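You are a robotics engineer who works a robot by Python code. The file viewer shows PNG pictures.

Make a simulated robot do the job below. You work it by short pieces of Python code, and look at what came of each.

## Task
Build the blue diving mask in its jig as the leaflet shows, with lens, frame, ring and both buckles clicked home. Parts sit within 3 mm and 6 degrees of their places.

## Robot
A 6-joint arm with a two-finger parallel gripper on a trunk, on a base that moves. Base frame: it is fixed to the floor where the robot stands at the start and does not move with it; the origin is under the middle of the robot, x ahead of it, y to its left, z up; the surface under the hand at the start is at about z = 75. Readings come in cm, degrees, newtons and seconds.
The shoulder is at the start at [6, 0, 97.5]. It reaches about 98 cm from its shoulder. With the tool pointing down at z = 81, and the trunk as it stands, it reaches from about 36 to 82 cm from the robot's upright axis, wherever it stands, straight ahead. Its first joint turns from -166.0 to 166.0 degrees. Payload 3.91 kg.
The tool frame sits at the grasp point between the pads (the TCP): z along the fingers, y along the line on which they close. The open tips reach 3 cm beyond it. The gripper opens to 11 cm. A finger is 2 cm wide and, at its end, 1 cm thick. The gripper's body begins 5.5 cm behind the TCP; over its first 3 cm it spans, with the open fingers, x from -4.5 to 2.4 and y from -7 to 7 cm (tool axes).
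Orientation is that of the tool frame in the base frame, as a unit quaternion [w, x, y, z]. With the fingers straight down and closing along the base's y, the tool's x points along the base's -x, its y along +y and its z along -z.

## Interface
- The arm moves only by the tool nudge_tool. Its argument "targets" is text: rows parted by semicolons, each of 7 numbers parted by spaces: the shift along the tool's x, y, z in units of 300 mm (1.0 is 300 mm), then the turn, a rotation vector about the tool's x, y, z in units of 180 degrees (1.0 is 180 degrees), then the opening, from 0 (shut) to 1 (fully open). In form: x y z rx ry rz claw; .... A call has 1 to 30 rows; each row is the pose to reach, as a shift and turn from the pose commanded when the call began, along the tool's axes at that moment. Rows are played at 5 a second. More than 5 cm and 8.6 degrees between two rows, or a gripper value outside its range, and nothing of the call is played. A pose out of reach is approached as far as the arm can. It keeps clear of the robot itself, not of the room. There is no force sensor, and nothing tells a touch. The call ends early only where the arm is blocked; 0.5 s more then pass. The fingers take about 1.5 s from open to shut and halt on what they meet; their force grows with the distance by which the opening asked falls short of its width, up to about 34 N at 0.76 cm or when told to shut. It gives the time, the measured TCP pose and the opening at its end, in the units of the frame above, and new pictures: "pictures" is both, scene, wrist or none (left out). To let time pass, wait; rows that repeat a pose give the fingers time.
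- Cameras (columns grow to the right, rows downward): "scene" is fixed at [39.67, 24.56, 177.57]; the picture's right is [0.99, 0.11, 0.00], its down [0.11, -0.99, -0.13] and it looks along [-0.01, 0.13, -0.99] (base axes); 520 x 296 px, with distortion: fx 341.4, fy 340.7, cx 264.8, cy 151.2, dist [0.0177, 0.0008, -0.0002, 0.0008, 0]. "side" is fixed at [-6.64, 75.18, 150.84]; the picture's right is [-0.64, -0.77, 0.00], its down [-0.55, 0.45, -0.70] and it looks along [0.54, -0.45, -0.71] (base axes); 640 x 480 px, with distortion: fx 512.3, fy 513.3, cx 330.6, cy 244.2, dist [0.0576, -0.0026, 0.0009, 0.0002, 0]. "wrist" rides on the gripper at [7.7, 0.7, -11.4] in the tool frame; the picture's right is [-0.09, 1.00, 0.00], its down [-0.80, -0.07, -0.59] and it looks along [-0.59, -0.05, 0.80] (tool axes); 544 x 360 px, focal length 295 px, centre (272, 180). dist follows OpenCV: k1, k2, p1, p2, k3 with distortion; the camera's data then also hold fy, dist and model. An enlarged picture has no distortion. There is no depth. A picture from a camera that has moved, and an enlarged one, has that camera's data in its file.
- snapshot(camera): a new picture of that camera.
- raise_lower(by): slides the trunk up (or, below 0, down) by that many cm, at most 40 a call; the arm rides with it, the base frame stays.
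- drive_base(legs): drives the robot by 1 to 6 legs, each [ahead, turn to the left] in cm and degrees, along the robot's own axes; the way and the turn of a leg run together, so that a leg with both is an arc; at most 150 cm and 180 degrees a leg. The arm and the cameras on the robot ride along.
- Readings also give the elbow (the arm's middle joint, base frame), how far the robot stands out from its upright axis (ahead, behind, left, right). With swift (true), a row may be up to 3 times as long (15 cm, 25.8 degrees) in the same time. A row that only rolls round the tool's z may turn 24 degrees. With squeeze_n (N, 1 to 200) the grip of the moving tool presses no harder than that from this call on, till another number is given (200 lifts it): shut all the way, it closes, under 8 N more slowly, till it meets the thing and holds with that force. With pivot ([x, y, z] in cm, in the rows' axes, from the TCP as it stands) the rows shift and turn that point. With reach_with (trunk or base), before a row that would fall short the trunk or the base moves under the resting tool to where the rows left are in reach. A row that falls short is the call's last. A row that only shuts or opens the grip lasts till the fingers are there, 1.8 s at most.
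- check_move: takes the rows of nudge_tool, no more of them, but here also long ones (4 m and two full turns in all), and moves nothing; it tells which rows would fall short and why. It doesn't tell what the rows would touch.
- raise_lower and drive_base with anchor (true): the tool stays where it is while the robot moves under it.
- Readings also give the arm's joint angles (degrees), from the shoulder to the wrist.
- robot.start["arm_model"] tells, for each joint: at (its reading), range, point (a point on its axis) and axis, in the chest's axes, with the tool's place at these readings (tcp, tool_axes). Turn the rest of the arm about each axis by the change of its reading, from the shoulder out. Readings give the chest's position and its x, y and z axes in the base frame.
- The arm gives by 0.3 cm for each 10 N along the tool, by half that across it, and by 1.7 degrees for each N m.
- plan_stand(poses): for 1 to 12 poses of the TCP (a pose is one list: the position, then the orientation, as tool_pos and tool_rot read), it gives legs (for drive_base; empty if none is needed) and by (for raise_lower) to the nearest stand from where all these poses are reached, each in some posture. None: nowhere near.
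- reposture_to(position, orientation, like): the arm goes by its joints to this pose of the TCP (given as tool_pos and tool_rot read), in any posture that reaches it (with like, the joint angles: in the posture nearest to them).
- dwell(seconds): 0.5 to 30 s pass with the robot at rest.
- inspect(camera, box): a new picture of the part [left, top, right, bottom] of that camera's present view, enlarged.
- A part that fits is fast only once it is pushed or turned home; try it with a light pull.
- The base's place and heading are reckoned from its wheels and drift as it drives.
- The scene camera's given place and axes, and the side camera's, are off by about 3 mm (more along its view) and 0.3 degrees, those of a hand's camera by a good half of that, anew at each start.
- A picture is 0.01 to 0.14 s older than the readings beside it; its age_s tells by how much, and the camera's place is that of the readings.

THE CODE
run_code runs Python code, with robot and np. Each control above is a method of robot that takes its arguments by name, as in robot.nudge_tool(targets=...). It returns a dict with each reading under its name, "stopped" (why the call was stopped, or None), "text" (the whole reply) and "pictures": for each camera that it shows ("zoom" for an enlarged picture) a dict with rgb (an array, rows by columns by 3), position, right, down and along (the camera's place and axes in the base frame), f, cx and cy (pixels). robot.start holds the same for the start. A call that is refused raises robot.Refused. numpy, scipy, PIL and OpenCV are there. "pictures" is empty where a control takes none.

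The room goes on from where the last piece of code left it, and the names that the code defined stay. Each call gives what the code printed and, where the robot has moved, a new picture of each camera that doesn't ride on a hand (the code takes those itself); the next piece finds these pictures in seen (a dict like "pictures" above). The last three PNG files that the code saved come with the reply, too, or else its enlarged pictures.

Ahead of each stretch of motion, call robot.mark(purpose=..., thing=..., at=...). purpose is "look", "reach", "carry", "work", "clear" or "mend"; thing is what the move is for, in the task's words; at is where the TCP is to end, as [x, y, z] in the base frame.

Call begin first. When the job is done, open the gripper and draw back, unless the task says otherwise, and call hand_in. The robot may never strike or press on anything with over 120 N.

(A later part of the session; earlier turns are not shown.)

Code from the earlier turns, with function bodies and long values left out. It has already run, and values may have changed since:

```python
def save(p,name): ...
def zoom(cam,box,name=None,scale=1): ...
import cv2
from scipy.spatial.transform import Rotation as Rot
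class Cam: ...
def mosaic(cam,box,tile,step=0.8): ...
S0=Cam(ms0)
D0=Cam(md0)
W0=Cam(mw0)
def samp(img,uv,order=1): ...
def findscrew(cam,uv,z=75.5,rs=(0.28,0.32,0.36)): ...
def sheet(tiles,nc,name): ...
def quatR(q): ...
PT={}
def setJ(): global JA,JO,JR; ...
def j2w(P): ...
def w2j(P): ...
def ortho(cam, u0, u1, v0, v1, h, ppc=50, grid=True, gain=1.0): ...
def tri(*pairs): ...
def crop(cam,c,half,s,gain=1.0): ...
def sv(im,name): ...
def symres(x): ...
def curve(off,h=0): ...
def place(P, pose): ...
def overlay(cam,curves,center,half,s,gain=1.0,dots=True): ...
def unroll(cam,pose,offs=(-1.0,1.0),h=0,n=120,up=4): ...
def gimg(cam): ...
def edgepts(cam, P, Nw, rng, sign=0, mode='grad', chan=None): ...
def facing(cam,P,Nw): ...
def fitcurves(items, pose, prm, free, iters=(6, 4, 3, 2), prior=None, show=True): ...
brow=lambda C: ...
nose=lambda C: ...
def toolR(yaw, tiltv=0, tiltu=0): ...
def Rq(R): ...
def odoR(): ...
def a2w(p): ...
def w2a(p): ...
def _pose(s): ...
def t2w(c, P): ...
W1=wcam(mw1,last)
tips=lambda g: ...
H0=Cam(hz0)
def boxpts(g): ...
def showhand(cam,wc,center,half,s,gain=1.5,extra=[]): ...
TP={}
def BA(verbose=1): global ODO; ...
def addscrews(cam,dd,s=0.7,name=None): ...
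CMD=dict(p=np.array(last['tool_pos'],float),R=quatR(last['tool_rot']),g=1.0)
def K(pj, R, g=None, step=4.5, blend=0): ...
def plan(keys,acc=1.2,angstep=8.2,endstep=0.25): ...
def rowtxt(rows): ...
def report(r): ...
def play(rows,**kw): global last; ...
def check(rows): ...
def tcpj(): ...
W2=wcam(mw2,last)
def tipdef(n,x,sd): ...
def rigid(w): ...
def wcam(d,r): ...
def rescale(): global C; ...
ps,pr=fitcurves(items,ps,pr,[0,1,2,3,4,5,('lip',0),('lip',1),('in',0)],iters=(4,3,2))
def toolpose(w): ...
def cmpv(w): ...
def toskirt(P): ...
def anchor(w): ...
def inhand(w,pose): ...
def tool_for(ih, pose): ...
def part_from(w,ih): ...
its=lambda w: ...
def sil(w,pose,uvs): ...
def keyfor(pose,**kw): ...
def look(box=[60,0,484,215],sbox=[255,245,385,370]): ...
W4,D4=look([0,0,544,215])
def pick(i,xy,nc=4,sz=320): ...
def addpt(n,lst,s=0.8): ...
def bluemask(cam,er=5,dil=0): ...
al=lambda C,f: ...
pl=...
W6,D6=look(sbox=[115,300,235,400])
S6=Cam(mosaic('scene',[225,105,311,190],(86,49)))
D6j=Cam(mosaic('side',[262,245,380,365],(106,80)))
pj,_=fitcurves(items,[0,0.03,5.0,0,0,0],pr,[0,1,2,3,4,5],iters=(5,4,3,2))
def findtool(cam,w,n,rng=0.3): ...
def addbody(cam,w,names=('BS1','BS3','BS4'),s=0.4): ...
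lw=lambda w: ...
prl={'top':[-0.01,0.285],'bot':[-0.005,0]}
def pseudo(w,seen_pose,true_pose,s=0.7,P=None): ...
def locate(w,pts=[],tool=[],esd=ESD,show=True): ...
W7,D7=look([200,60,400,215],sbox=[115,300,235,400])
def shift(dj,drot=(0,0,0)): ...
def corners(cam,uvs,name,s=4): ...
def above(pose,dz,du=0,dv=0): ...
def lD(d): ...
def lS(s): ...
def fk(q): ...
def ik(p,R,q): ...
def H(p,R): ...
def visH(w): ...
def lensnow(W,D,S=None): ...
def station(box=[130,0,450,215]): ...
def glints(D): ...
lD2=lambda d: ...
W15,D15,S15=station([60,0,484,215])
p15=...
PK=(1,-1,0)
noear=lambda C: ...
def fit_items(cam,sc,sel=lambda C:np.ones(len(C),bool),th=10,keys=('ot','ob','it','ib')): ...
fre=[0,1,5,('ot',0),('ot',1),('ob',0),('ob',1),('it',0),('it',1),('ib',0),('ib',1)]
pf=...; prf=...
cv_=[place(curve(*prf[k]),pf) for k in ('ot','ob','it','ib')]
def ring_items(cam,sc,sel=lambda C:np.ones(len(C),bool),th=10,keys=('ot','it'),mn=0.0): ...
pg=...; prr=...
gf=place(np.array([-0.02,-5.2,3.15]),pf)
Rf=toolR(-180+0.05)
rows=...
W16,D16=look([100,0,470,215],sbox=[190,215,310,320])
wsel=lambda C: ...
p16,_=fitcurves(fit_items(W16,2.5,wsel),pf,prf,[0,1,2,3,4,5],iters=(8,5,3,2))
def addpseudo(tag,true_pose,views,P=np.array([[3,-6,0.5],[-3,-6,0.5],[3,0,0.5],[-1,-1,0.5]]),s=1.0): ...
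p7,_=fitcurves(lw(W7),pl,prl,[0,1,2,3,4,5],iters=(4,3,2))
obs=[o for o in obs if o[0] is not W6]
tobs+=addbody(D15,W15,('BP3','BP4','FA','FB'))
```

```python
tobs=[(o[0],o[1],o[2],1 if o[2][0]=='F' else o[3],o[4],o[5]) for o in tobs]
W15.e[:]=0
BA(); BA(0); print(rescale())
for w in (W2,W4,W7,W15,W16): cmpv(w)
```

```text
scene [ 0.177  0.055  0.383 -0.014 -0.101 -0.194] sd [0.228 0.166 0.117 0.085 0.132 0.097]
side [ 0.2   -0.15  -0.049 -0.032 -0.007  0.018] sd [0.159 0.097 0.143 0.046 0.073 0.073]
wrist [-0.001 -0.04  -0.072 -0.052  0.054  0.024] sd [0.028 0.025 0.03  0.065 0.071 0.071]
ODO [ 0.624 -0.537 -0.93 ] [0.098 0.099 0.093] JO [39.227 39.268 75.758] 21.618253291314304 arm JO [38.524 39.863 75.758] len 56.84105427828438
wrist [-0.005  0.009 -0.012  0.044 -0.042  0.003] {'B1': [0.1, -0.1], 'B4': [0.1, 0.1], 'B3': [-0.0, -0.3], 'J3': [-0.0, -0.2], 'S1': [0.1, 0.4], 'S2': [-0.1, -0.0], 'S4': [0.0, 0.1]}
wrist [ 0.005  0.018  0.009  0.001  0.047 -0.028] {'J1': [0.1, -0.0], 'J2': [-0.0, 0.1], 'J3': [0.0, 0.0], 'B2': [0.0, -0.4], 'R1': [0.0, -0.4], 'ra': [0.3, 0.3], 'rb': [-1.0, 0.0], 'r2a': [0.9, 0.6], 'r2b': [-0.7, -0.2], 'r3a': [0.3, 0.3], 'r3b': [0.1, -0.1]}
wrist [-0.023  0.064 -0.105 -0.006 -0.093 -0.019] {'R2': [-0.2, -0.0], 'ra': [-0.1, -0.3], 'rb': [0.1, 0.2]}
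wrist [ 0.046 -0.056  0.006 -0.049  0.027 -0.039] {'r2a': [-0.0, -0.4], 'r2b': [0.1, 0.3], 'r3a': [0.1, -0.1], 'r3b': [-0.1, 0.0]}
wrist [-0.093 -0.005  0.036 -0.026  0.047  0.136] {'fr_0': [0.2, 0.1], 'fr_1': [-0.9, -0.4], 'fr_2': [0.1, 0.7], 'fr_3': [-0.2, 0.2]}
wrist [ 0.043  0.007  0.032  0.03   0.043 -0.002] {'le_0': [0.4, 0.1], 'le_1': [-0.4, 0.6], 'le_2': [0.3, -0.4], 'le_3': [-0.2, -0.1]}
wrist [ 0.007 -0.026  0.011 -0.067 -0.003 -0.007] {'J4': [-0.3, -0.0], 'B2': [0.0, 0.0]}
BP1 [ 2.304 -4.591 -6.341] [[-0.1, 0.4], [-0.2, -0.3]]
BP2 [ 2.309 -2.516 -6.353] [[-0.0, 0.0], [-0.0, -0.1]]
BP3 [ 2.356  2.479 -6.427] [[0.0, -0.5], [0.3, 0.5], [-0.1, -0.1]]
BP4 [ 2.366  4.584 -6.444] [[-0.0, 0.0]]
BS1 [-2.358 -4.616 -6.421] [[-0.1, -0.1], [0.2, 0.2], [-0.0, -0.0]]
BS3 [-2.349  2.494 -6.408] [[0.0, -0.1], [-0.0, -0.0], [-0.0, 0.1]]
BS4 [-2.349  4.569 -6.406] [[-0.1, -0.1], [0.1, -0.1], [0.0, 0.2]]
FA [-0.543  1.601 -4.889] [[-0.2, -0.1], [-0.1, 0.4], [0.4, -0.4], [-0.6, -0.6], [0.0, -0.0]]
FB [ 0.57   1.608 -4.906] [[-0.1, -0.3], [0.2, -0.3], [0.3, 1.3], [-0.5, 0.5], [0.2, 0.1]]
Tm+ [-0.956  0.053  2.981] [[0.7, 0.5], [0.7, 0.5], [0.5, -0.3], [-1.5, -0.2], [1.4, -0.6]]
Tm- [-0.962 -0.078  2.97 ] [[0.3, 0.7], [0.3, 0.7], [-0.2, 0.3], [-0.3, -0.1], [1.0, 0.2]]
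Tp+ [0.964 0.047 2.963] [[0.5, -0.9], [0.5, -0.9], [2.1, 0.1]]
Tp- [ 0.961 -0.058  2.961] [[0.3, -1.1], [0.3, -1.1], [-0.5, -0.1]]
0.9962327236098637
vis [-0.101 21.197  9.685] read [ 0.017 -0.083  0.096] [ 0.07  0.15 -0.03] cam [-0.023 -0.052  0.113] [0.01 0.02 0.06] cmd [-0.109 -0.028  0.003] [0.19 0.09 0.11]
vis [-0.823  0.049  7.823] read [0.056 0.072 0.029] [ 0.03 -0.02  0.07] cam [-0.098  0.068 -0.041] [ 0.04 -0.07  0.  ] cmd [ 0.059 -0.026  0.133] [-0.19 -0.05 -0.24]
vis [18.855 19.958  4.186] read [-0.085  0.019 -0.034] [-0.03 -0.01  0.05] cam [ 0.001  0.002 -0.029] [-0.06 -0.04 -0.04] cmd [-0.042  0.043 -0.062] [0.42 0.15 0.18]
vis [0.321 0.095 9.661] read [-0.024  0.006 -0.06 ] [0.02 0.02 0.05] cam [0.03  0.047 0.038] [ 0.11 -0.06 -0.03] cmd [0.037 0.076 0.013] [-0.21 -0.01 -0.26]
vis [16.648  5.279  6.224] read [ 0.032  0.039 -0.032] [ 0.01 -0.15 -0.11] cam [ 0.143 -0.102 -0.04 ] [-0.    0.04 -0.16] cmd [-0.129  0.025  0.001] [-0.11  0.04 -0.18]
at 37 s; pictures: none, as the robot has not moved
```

```python
for n,y in (('1',-4.585),('2',-2.5),('3',2.5),('4',4.585)):
    for s_,x in (('BP',2.34),('BS',-2.35)): TP[s_+n]=[np.array([x,y,-6.41]),np.array([x,y,-6.41]),np.array([.02,.02,.02])]
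print([w2j(PT[n]) for n in ('ra','rb','r2a','r3a')])
pf,prf=fitcurves(fit_items(S0,1)+fit_items(D0,1.5)+fit_items(W1,1.2,lambda C:C[:,0]>1.5)+fit_items(W4,2,lambda C:C[:,0]>2.5)+fit_items(W16,2.5,wsel),pf,prf,fre,iters=(4,3,2))
pg,prr=fitcurves(ring_items(S0,1)+ring_items(D0,1.5)+ring_items(W0,1,lambda C:C[:,1]<-2.5),pg,prr,[0,1,5,('ot',0),('ot',1),('it',0),('it',1)],iters=(4,3,2))
items=[(D6j,'lip',lambda C,f:(f<-0.15)&~nose(C)&(C[:,0]>-2.5)&(C[:,1]>-6),dict(chan=(1,0,-1),sc=1.5)),(D6j,'in',lambda C,f:(f>0.25),dict(sign=0,sc=1.5)),(S6,'in',lambda C,f:(f>0.0),dict(sign=0))]
pj,_=fitcurves(items,pj,pr,[0,1,2,3,4,5],iters=(4,3,2))
# seated lens, from the hand picture over it and both fixed cameras
p15,_=fitcurves([(W15,'top',lambda C,f:(f<-0.02)&~((np.abs(C[:,1])>4)&(C[:,0]>1.5)),dict(chan=(-1,0,1),sc=2.5,th=10)),(D15,'top',lambda C,f:(f<0)&((C[:,1]>5)|((C[:,1]<-3.5)&(C[:,0]<0.5))),dict(chan=(-1,0,1),sc=1.5,th=10)),(S15,'top',lambda C,f:(C[:,1]<-3.5),dict(chan=(-1,0,1),th=10))],p15,prl,[0,1,2,3,4,5],iters=(4,3,2))
gf=place(np.array([-0.02,-5.2,3.17]),pf); print(gf)
p,R=toolpose(W16); d=gf-p; print(d)
# half of the present error is slack that comes and goes, so I aim between command and sight
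aim=gf+0.6*(w2j(a2w(CMD['p']))-p)
rows=plan([K(aim,Rf,g=9.6/11.03,step=0.9)])
rows+=[(rows[-1][0],rows[-1][1],0.0)]
r=play(rows,squeeze_n=22)
W17,D17=look([100,0,470,215],sbox=[190,215,310,320])
p17,_=fitcurves(fit_items(W17,2.5,wsel),pf,prf,[0,1,2,3,4,5],iters=(8,5,3,2))
p17d,_=fitcurves(fit_items(D17,1.5,lambda C:(C[:,1]>3.5)&(C[:,0]>0)|(C[:,1]<-5.5)&(C[:,0]<2)),pf,prf,[0,1,5],iters=(6,4,3,2))
locate(W17,pseudo(W17,p17,p17d),addbody(D17,W17,('BP1','BP2','BP3')))
ih=inhand(W17,p17d); print(ih)
sv(W17.rgb,'a.png'); sv(overlay(D17,[place(curve(*prf[k]),p17d) for k in ('ot','it')],D17.proj(j2w([16.5,0,1.5])),(250,230),2.3,1.2),'b.png')
```

```text
[array([11.721, 15.657,  0.963]), array([11.727, 15.134,  0.963]), array([11.715,  4.824,  0.982]), array([11.721, -4.363,  0.974])]
pose [ 16.578   0.076   1.      0.      0.    180.025] {'ot': [0.972, 1.026], 'ob': [0.998, 0.058], 'it': [0.377, 1.067], 'ib': [0.392, 0.034]} n [93, 64, 94, 78, 84, 110, 132, 97, 0, 78, 85, 0, 0, 59, 69, 71, 17, 44, 71] med 0.18 sd [0.002 0.002 0.02  0.004 0.008 0.004 0.009 0.003 0.005 0.005 0.011]
pose [ 16.456 -19.449   1.      0.      0.    179.912] {'ot': [0.25, 0.303], 'it': [-0.141, 0.322]} n [154, 86, 101, 139, 60, 25] med 0.17 sd [0.003 0.002 0.032 0.003 0.005 0.004 0.008]
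pose [-0.045  0.105  5.19  -0.4   -0.474  0.213] {'lip': [0.277, 0.175], 'in': [-0.404, 0.0]} n [67, 86, 89] med 0.16 sd [0.005 0.004 0.007 0.069 0.097 0.053]
pose [-0.092  0.041  5.32   1.301 -0.861  1.488] {'top': [-0.01, 0.285], 'bot': [-0.005, 0.0]} n [100, 26, 62] med 0.21 sd [0.008 0.006 0.01  0.136 0.272 0.114]
[16.595  5.276  4.17 ]
[-0.052 -0.003 -2.054]
t 38.8 stopped None grip 8.88 TCP jig [16.655  5.415  4.082] meas-cmd (jig axes) [ 0.137  0.124 -0.089] rot [0.254 0.036 0.009] J [14.5, 42.8, 0.0, 92.9, 0.2, 44.2, 113.2] trunk [-40.0, 21.0]
pose [ 16.61    0.055   0.965  -0.278  -0.001 179.687] {'ot': [0.972, 1.026], 'ob': [0.998, 0.058], 'it': [0.377, 1.067], 'ib': [0.392, 0.034]} n [60, 18, 40, 70] med 0.1 sd [0.004 0.004 0.004 0.063 0.068 0.053]
pose [ 16.646   0.067   1.      0.      0.    179.861] {'ot': [0.972, 1.026], 'ob': [0.998, 0.058], 'it': [0.377, 1.067], 'ib': [0.392, 0.034]} n [10, 24, 43, 19] med 0.17 sd [0.008 0.005 0.109]
res [ 0.3 -0.6 -0.3 -1.3  0.2  1.5  0.4  0.6  0.2  0.2  0.1 -0.4 -2.  -0.7  0.4  0.9]
vis [16.716  5.291  4.091] read [-0.061  0.124 -0.009] [ 0.17  0.08 -0.12] cam [ 0.035 -0.156 -0.048] [-0.03  0.15 -0.19] cmd [-0.198  0.     0.079] [-0.08  0.05 -0.13]
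(array([-5.228, -0.088,  3.084]), array([[ 0.005, -1.   ,  0.001],
       [-1.   , -0.005,  0.001],
       [-0.001, -0.001, -1.   ]]))
at 39 s; pictures: scene, side, a.png, b.png
```

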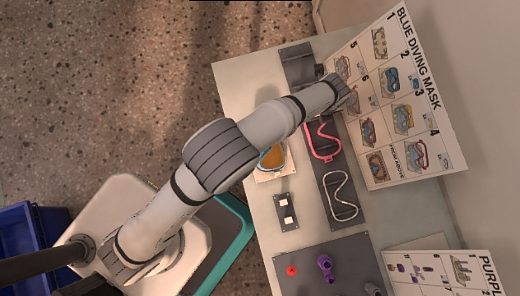

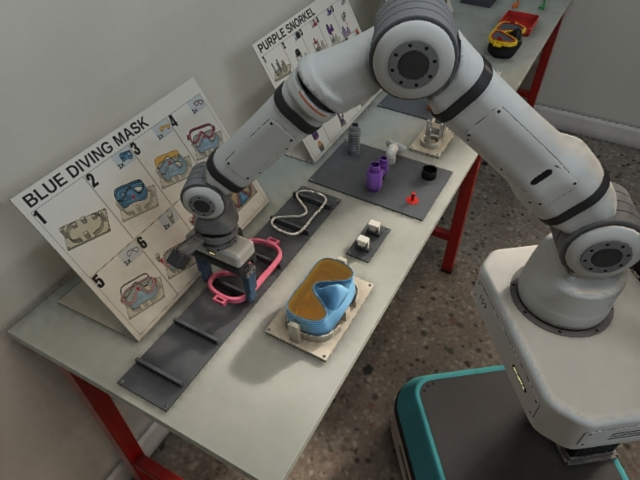

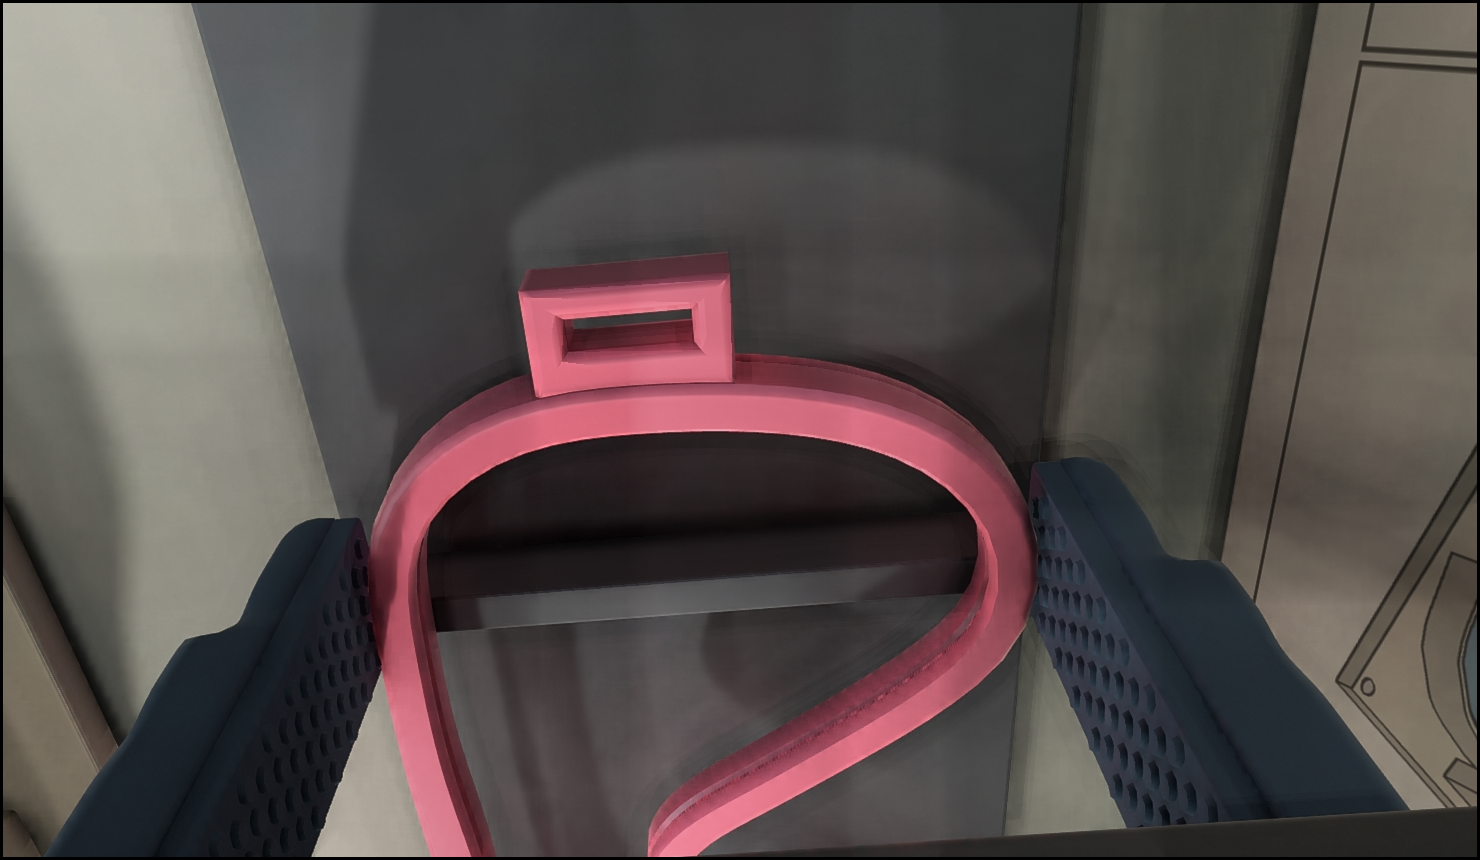

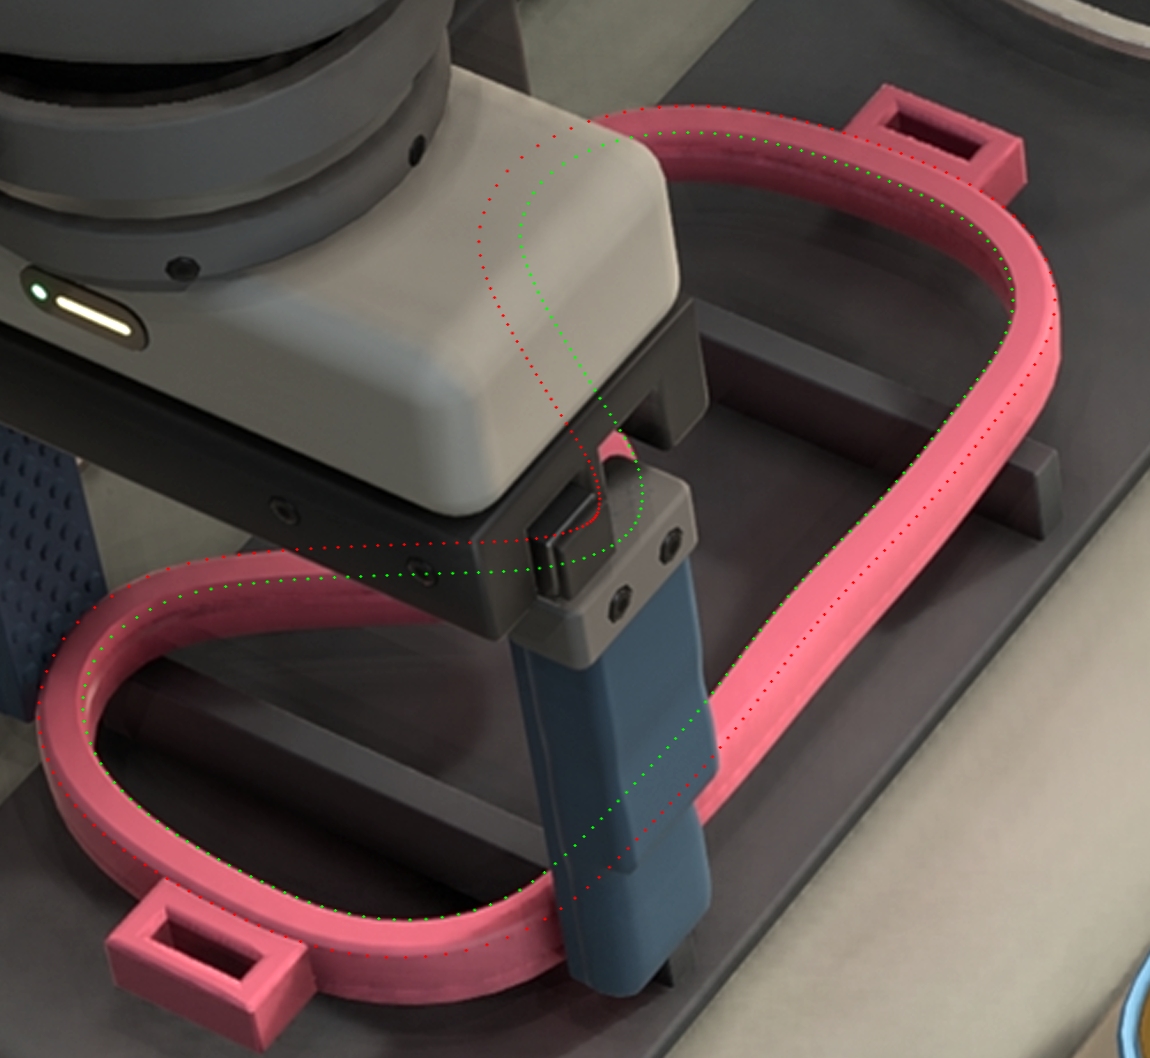

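```python
ihw=inhand(W17,p17)
FH=4.76  # guessed seat height of the frame's underside
seatF=above(pj,FH-pj[2])
robot.mark(purpose='carry',thing='frame',at=[float(a) for a in keyfor(seatF)['p']])
p,R=shift([0,0,2.5])
r=play(plan([dict(p=p,R=R,g=0.0,step=1.0,blend=0)],endstep=0.6))
W18,D18=look([100,0,470,215],sbox=[190,215,310,320])
pw,_=fitcurves(fit_items(W18,2.5,wsel),part_from(W18,ihw),prf,[0,1,2,3,4,5],iters=(8,5,3,2)); print(inhand(W18,pw),ihw)
sv(overlay(D18,[place(curve(*prf[k]),part_from(W18,ih)) for k in ('ot','it')],D18.proj(j2w([16.5,0,3.5])),(250,230),2.3,1.2),'b.png')
```

```text
t 39.9 stopped None grip 8.88 TCP jig [16.783  5.253  6.612] meas-cmd (jig axes) [ 0.265 -0.038 -0.059] rot [ 0.159 -0.029  0.009] J [14.6, 40.5, 0.0, 92.6, 0.2, 46.9, 113.1] trunk [-40.0, 21.0]
pose [ 16.739  -0.082   3.621  -0.314   0.065 179.749] {'ot': [0.972, 1.026], 'ob': [0.998, 0.058], 'it': [0.377, 1.067], 'ib': [0.392, 0.034]} n [54, 18, 40, 70] med 0.11 sd [0.004 0.004 0.005 0.069 0.072 0.057]
(array([-5.226, -0.088,  3.089]), array([[ 0.005, -1.   , -0.003],
       [-1.   , -0.005, -0.002],
       [ 0.002,  0.003, -1.   ]])) (array([-5.24 , -0.124,  3.118]), array([[ 0.008, -1.   , -0.003],
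       [-1.   , -0.008,  0.001],
       [-0.001,  0.003, -1.   ]]))
at 40 s; pictures: scene, side, b.png
```

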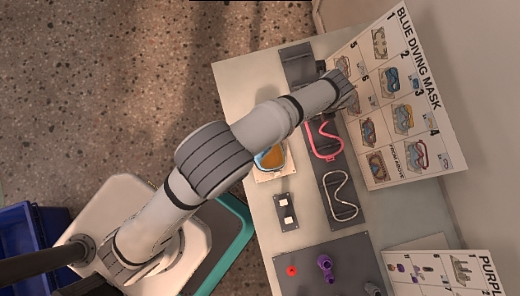

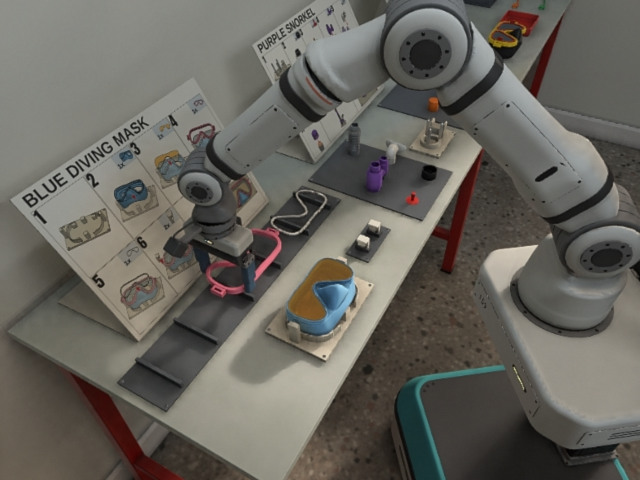

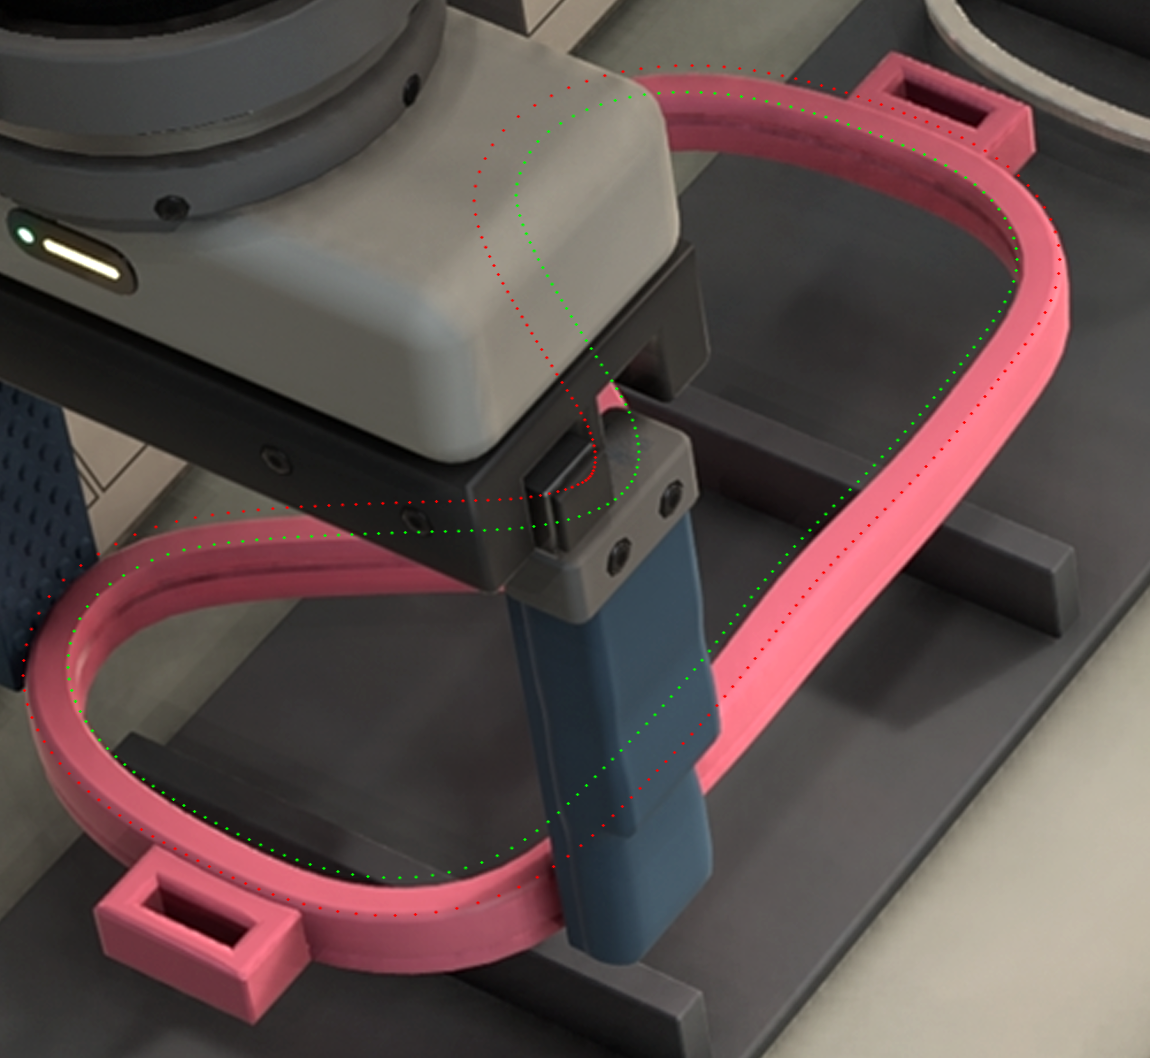

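```python
k3=keyfor(above(seatF,3.9),blend=1.5); k4=keyfor(above(seatF,1.15),step=1.0)
rows=plan([K([14.5,4.5,11.0],toolR(-160),g=0,blend=3),K([7.5,0,12.6],toolR(-90),g=0,blend=4),k3,k4])
check(rows)
worst=[]
for p,R,g in rows:
    Rt=JR.T@odoR()@R; P=curve(1.0,0); P=np.vstack([P,[[0.4,9.2,0],[0.4,-9.2,0]]]); Q=(P@ih[1].T+ih[0])@Rt.T+w2j(a2w(p))
    worst.append([Q[:,0].max(),Q[:,2].min(),Q[:,0].min()])
print(np.round(worst,1).T)
r=play(rows)
def stationF():
    W,D=look([100,0,470,215],sbox=[262,240,380,365]); S=Cam(mosaic('scene',[225,112,311,200],(86,49))); return W,D,S
W19,D19,S19=stationF()
sv(W19.rgb,'a.png'); sv(cv2.resize(D19.rgb,None,fx=1.5,fy=1.5,interpolation=cv2.INTER_CUBIC),'b.png'); sv(cv2.resize(S19.rgb,None,fx=2,fy=2,interpolation=cv2.INTER_CUBIC),'c.png')
```

```text
28 rows; would fall short: row 25, 26, 27, 28 (row 25: joint 6 at its end (1 is at the shoulder); short by 0.2 cm and 114.0 degrees; another posture of the arm reaches the last pose; with reach_with the robot looks for a place from which the rows are in reach)
[[21.1 21.4 21.7 22.  22.5 22.9 23.1 23.  22.9 22.9 22.8 22.4 21.8 21.  19.9 18.6 17.  15.6 14.1 12.4 10.6  8.6  6.8  5.5  4.8  4.5  4.5  4.5]
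 [ 4.   4.8  6.   7.3  7.8  8.2  8.4  8.6  8.8  9.   9.1  9.2  9.2  9.3  9.3  9.2  9.2  9.1  9.   8.9  8.8  8.8  8.6  8.4  8.3  7.5  6.6  5.8]
 [11.8 11.5 10.9 10.   9.4  8.8  8.2  7.6  6.9  5.9  5.   4.1  3.4  2.8  2.4  1.9  1.3  0.4 -0.5 -1.3 -2.2 -3.  -3.7 -4.  -4.2 -4.6 -4.6 -4.6]]
t 45.9 stopped None grip 8.88 TCP jig [-0.083 -5.274  8.802] meas-cmd (jig axes) [ 0.032 -0.181 -0.235] rot [0.161 0.081 0.355] J [18.6, 18.0, 0.0, 129.4, -0.8, 32.3, -70.7] trunk [-40.0, 21.0]
at 46 s; pictures: scene, side, a.png, b.png, c.png
```

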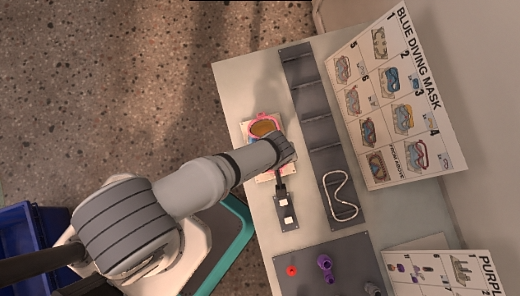

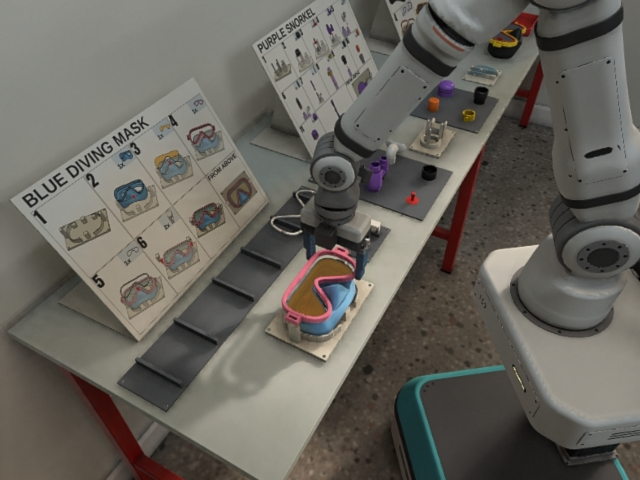

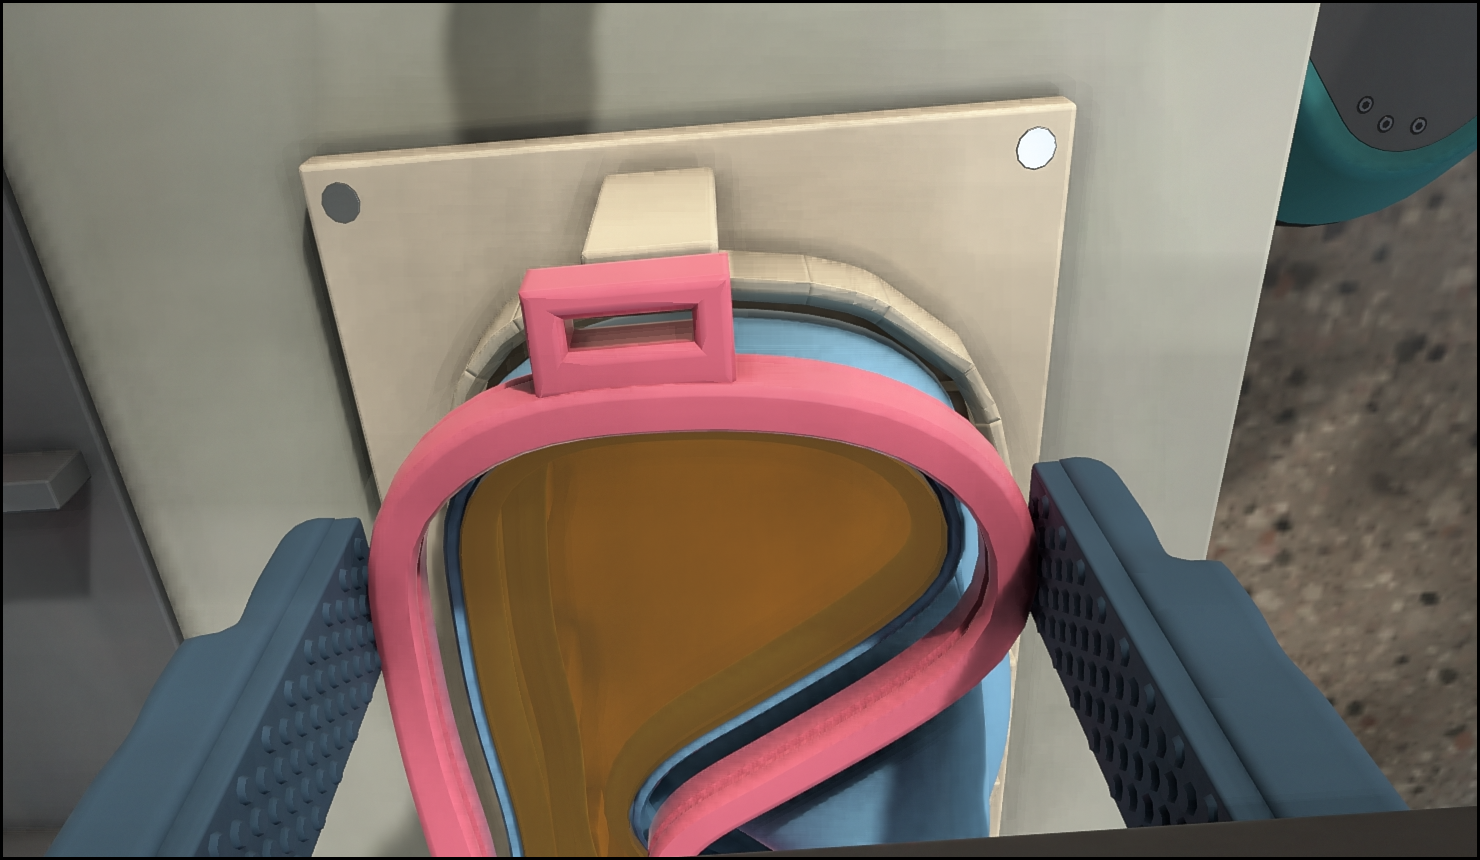

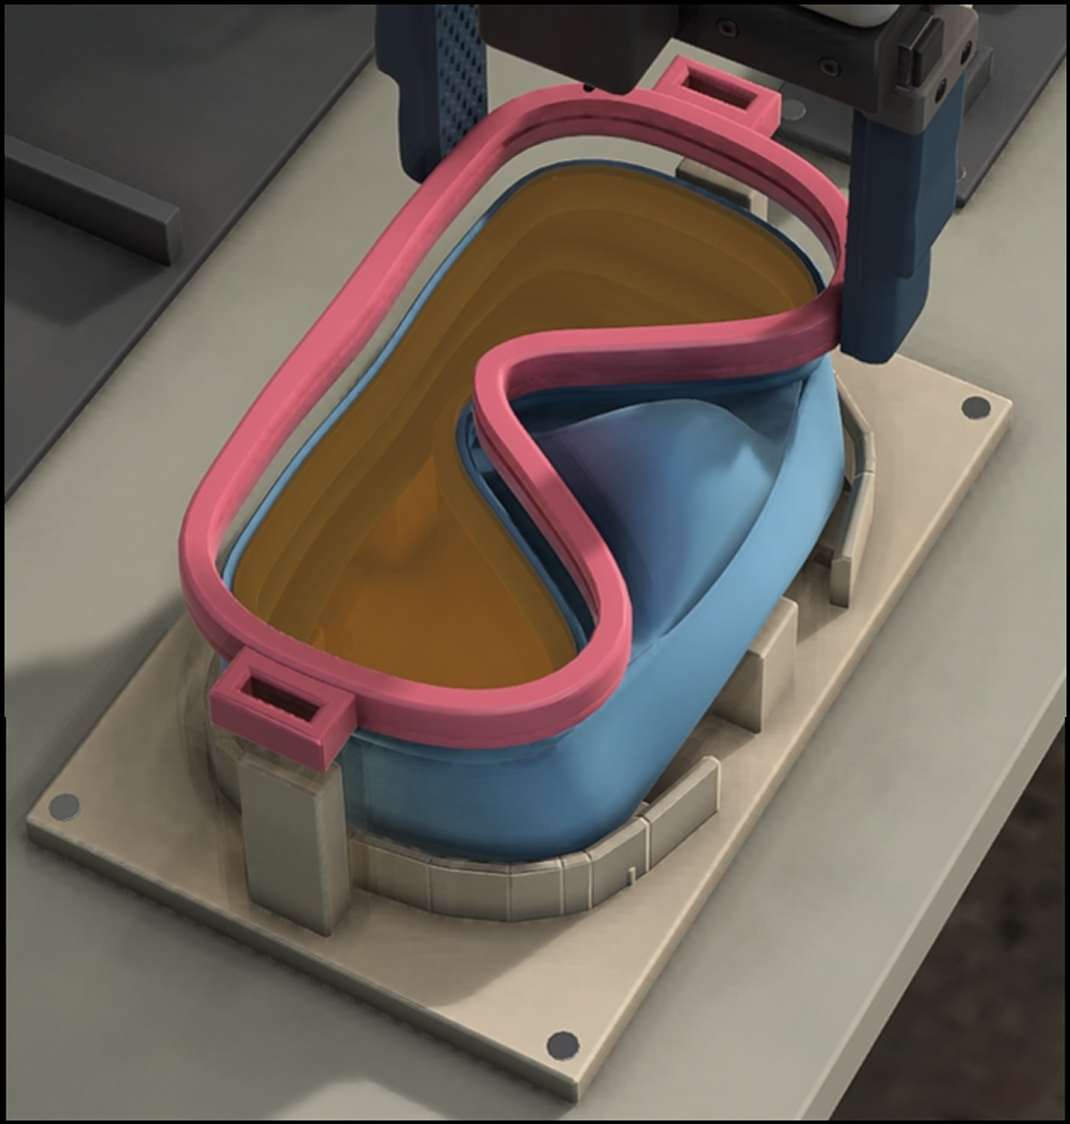

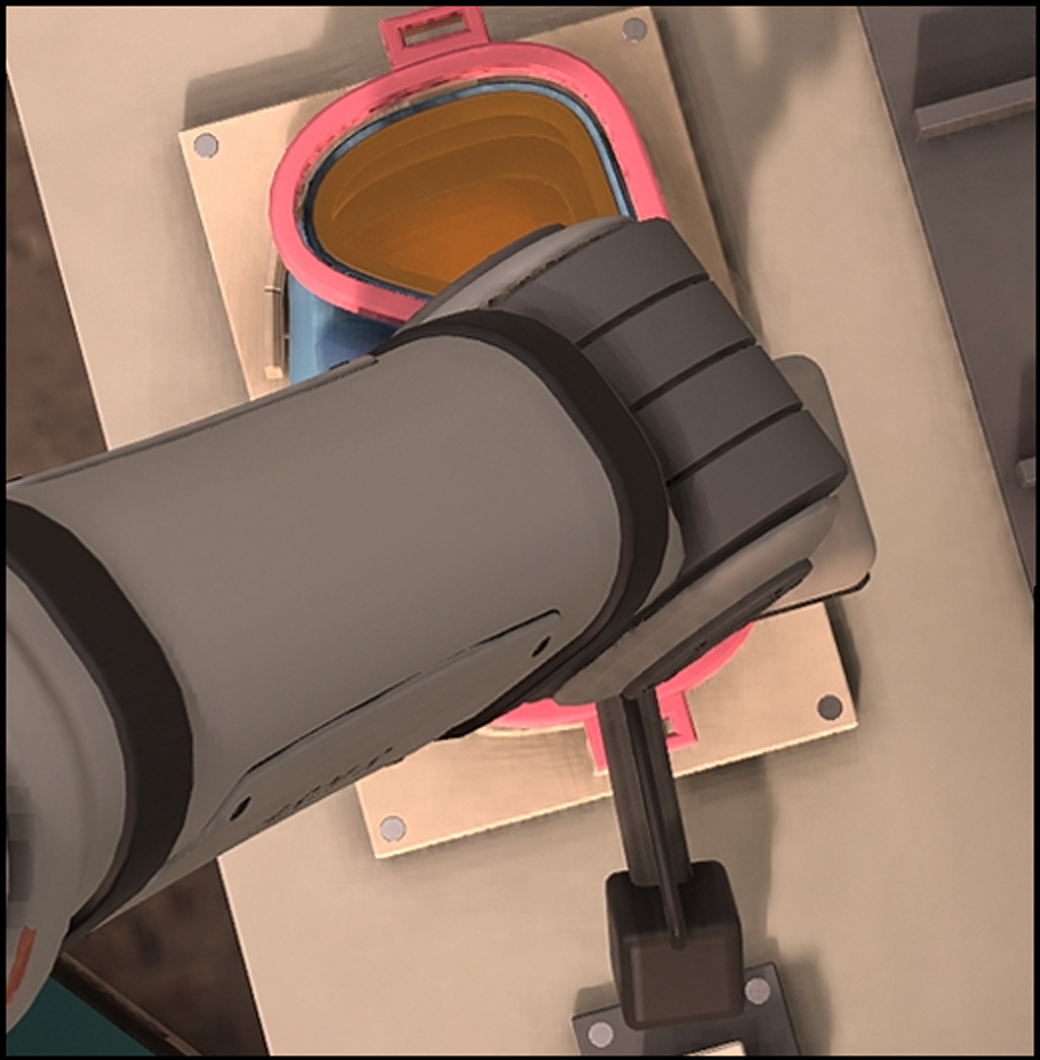

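```python
def screwpts(w,names,s=0.6):
    out=[]
    for n in names:
        uv=w.proj(PT[n])
        if 25<uv[0]<w.rgb.shape[1]-25 and 25<uv[1]<w.rgb.shape[0]-25:
            q,r_,sc=findscrew(w,uv,PT[n][2]); q,r_,sc=findscrew(w,q,PT[n][2]); out.append((PT[n],q,s))
    return out
def framenow(W,D,S,p=None,show=True):
    locate(W,screwpts(W,('J3','J4')),addbody(D,W),show=show)
    if p is None: p=part_from(W,ih)
    print('pred',p)
    it=fit_items(D,1.5,lambda C:C[:,1]>-3.5)+fit_items(S,1,lambda C:C[:,1]>4.3)+fit_items(W,2.5,wsel)
    p,_=fitcurves(it,p,prf,[0,1,2,3,4,5],iters=(6,4,3,2))
    return p
p19=framenow(W19,D19,S19)
print('in hand',inhand(W19,p19)[0],ih[0])
# the skirt's lip and the lens as seen now
lipD=lambda d:[(d,'lip',lambda C,f:(f<-0.15)&~nose(C)&(C[:,0]>1.8)&(C[:,1]<4.5),dict(chan=(1,0,-1),sc=1.5))]
lenW=[(W19,'top',lambda C,f:(C[:,1]<-0.5)&(C[:,1]>-6.3),dict(chan=(-1,0,1),sc=2.5,th=10)),(D19,'top',lambda C,f:(f<0)&(C[:,1]<5.5)&(C[:,0]>0.5),dict(chan=(-1,0,1),sc=1.5,th=10)),(S19,'top',lambda C,f:(C[:,1]>4.3),dict(chan=(-1,0,1),th=10))]
pL,_=fitcurves(lenW,above(pj,0.03),prl,[0,1,2,5],iters=(4,3,2))
print('skirt',pj)
cv_=[place(curve(*prf[k]),p19) for k in ('ot','it')]+[place(curve(*pr['lip']),pj),place(curve(*prl['top']),pL)]
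sv(overlay(D19,cv_,D19.proj(j2w([0,0,6])),(240,250),2.3,1.2),'a.png')
sv(overlay(W19,cv_,(710,560),(360,300),1.6,1.2),'b.png')
```

```text
res [-0.5 -0.4  0.7  0.4 -0.1 -0.2  0.6 -0. ]
vis [-0.014 -5.205  8.888] read [-0.069 -0.069 -0.086] [ 0.07 -0.05  0.14] cam [-0.052 -0.076 -0.002] [ 0.04 -0.05  0.06] cmd [-0.101  0.112  0.149] [-0.09 -0.13 -0.22]
pred [ 0.024  0.003  5.768 -0.311 -0.348  0.428]
pose [ 0.012 -0.015  5.774 -0.559 -0.435  0.563] {'ot': [0.972, 1.026], 'ob': [0.998, 0.058], 'it': [0.377, 1.067], 'ib': [0.392, 0.034]} n [79, 59, 81, 80, 32, 4, 3, 28, 60, 18, 40, 69] med 0.24 sd [0.003 0.005 0.004 0.068 0.106 0.05 ]
in hand [-5.211 -0.076  3.078] [-5.228 -0.088  3.084]
pose [ 0.013  0.076  5.174 -0.4   -0.474  0.48 ] {'top': [-0.01, 0.285], 'bot': [-0.005, 0.0]} n [80, 88, 55] med 0.2 sd [0.004 0.005 0.007 0.055]
skirt [-0.045  0.105  5.19  -0.4   -0.474  0.213]
at 46 s; pictures: a.png, b.png
```

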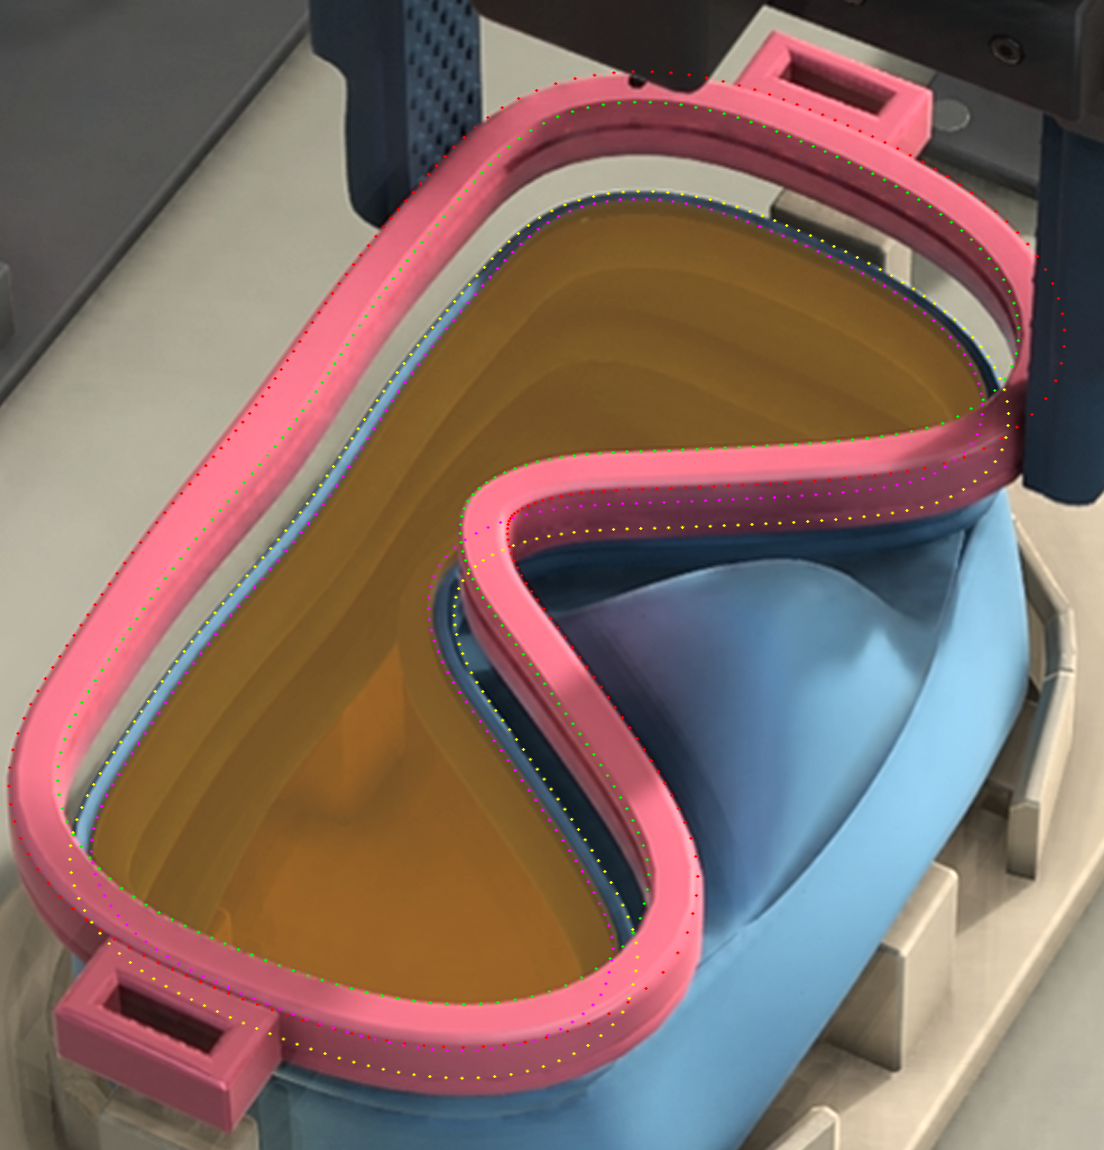

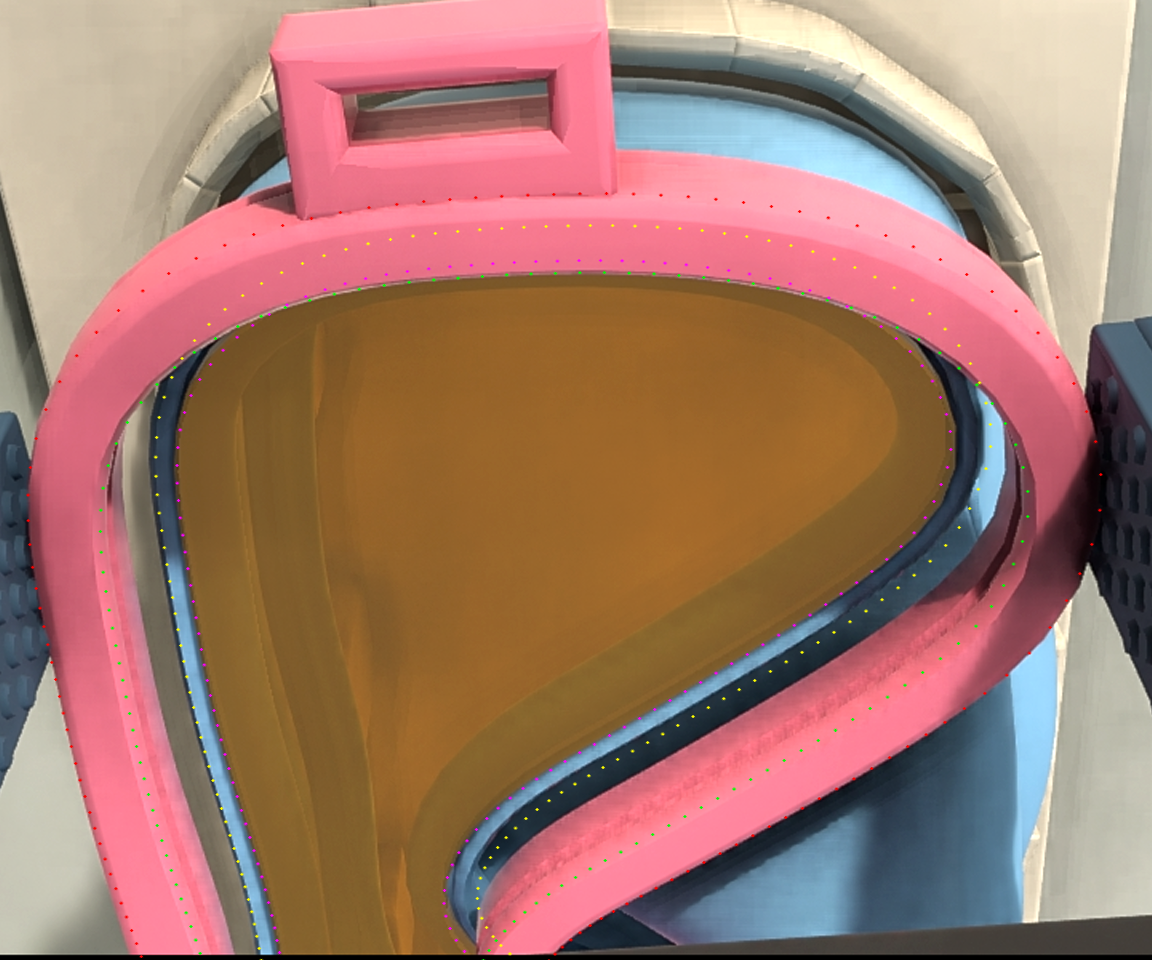

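```python
Mref=np.array([0.005,0.08,5.18,-0.4,-0.45,0.42])
ih=inhand(W19,p19)
seq=[([0,0.07,-0.1],(0.1,0,-0.05)),([0,0.07,-0.3],(0.1,0,-0.05)),([0,0.07,-0.55],(0.1,0,-0.05)),([0,0.07,-0.8],(0.1,0,-0.05)),([0,0.07,-1.0],(0.1,0,-0.05))]
r=play([shift(a,b)+(0.0,) for a,b in seq])
W20,D20,S20=stationF()
p20=framenow(W20,D20,S20); print('in hand',inhand(W20,p20)[0],ih[0],np.degrees(Rot.from_matrix(inhand(W20,p20)[1]@ih[1].T).as_rotvec()))
sv(overlay(D20,[],D20.proj(j2w([0,0,6])),(240,250),2.3,1.2),'a.png')
sv(overlay(W20,[],(710,560),(360,300),1.6,1.2),'b.png')
```

```text
t 47.1 stopped None grip 8.88 TCP jig [-0.101 -5.082  7.892] meas-cmd (jig axes) [ 0.014 -0.06  -0.145] rot [0.155 0.145 0.405] J [18.5, 19.4, 0.0, 129.7, -0.8, 30.7, -70.6] trunk [-40.0, 21.0]
res [ 0.6 -0.5 -0.6  0.4 -0.4  0.1  0.5  0.2]
vis [ 0.009 -5.136  7.909] read [-0.11   0.053 -0.017] [ 0.   -0.02  0.15] cam [-0.149  0.066  0.111] [-0.09 -0.04 -0.03] cmd [-0.125  0.113  0.128] [-0.15 -0.16 -0.26]
pred [ 0.034  0.064  4.811 -0.393 -0.399  0.555]
pose [ 0.035  0.064  4.831 -0.379 -0.917  0.593] {'ot': [0.972, 1.026], 'ob': [0.998, 0.058], 'it': [0.377, 1.067], 'ib': [0.392, 0.034]} n [84, 45, 82, 52, 33, 3, 4, 30, 60, 18, 40, 24] med 0.47 sd [0.008 0.01  0.012 0.153 0.29  0.133]
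in hand [-5.211 -0.077  3.057] [-5.211 -0.076  3.078] [ 0.519 -0.012 -0.036]
at 47 s; pictures: scene, side, a.png, b.png
```

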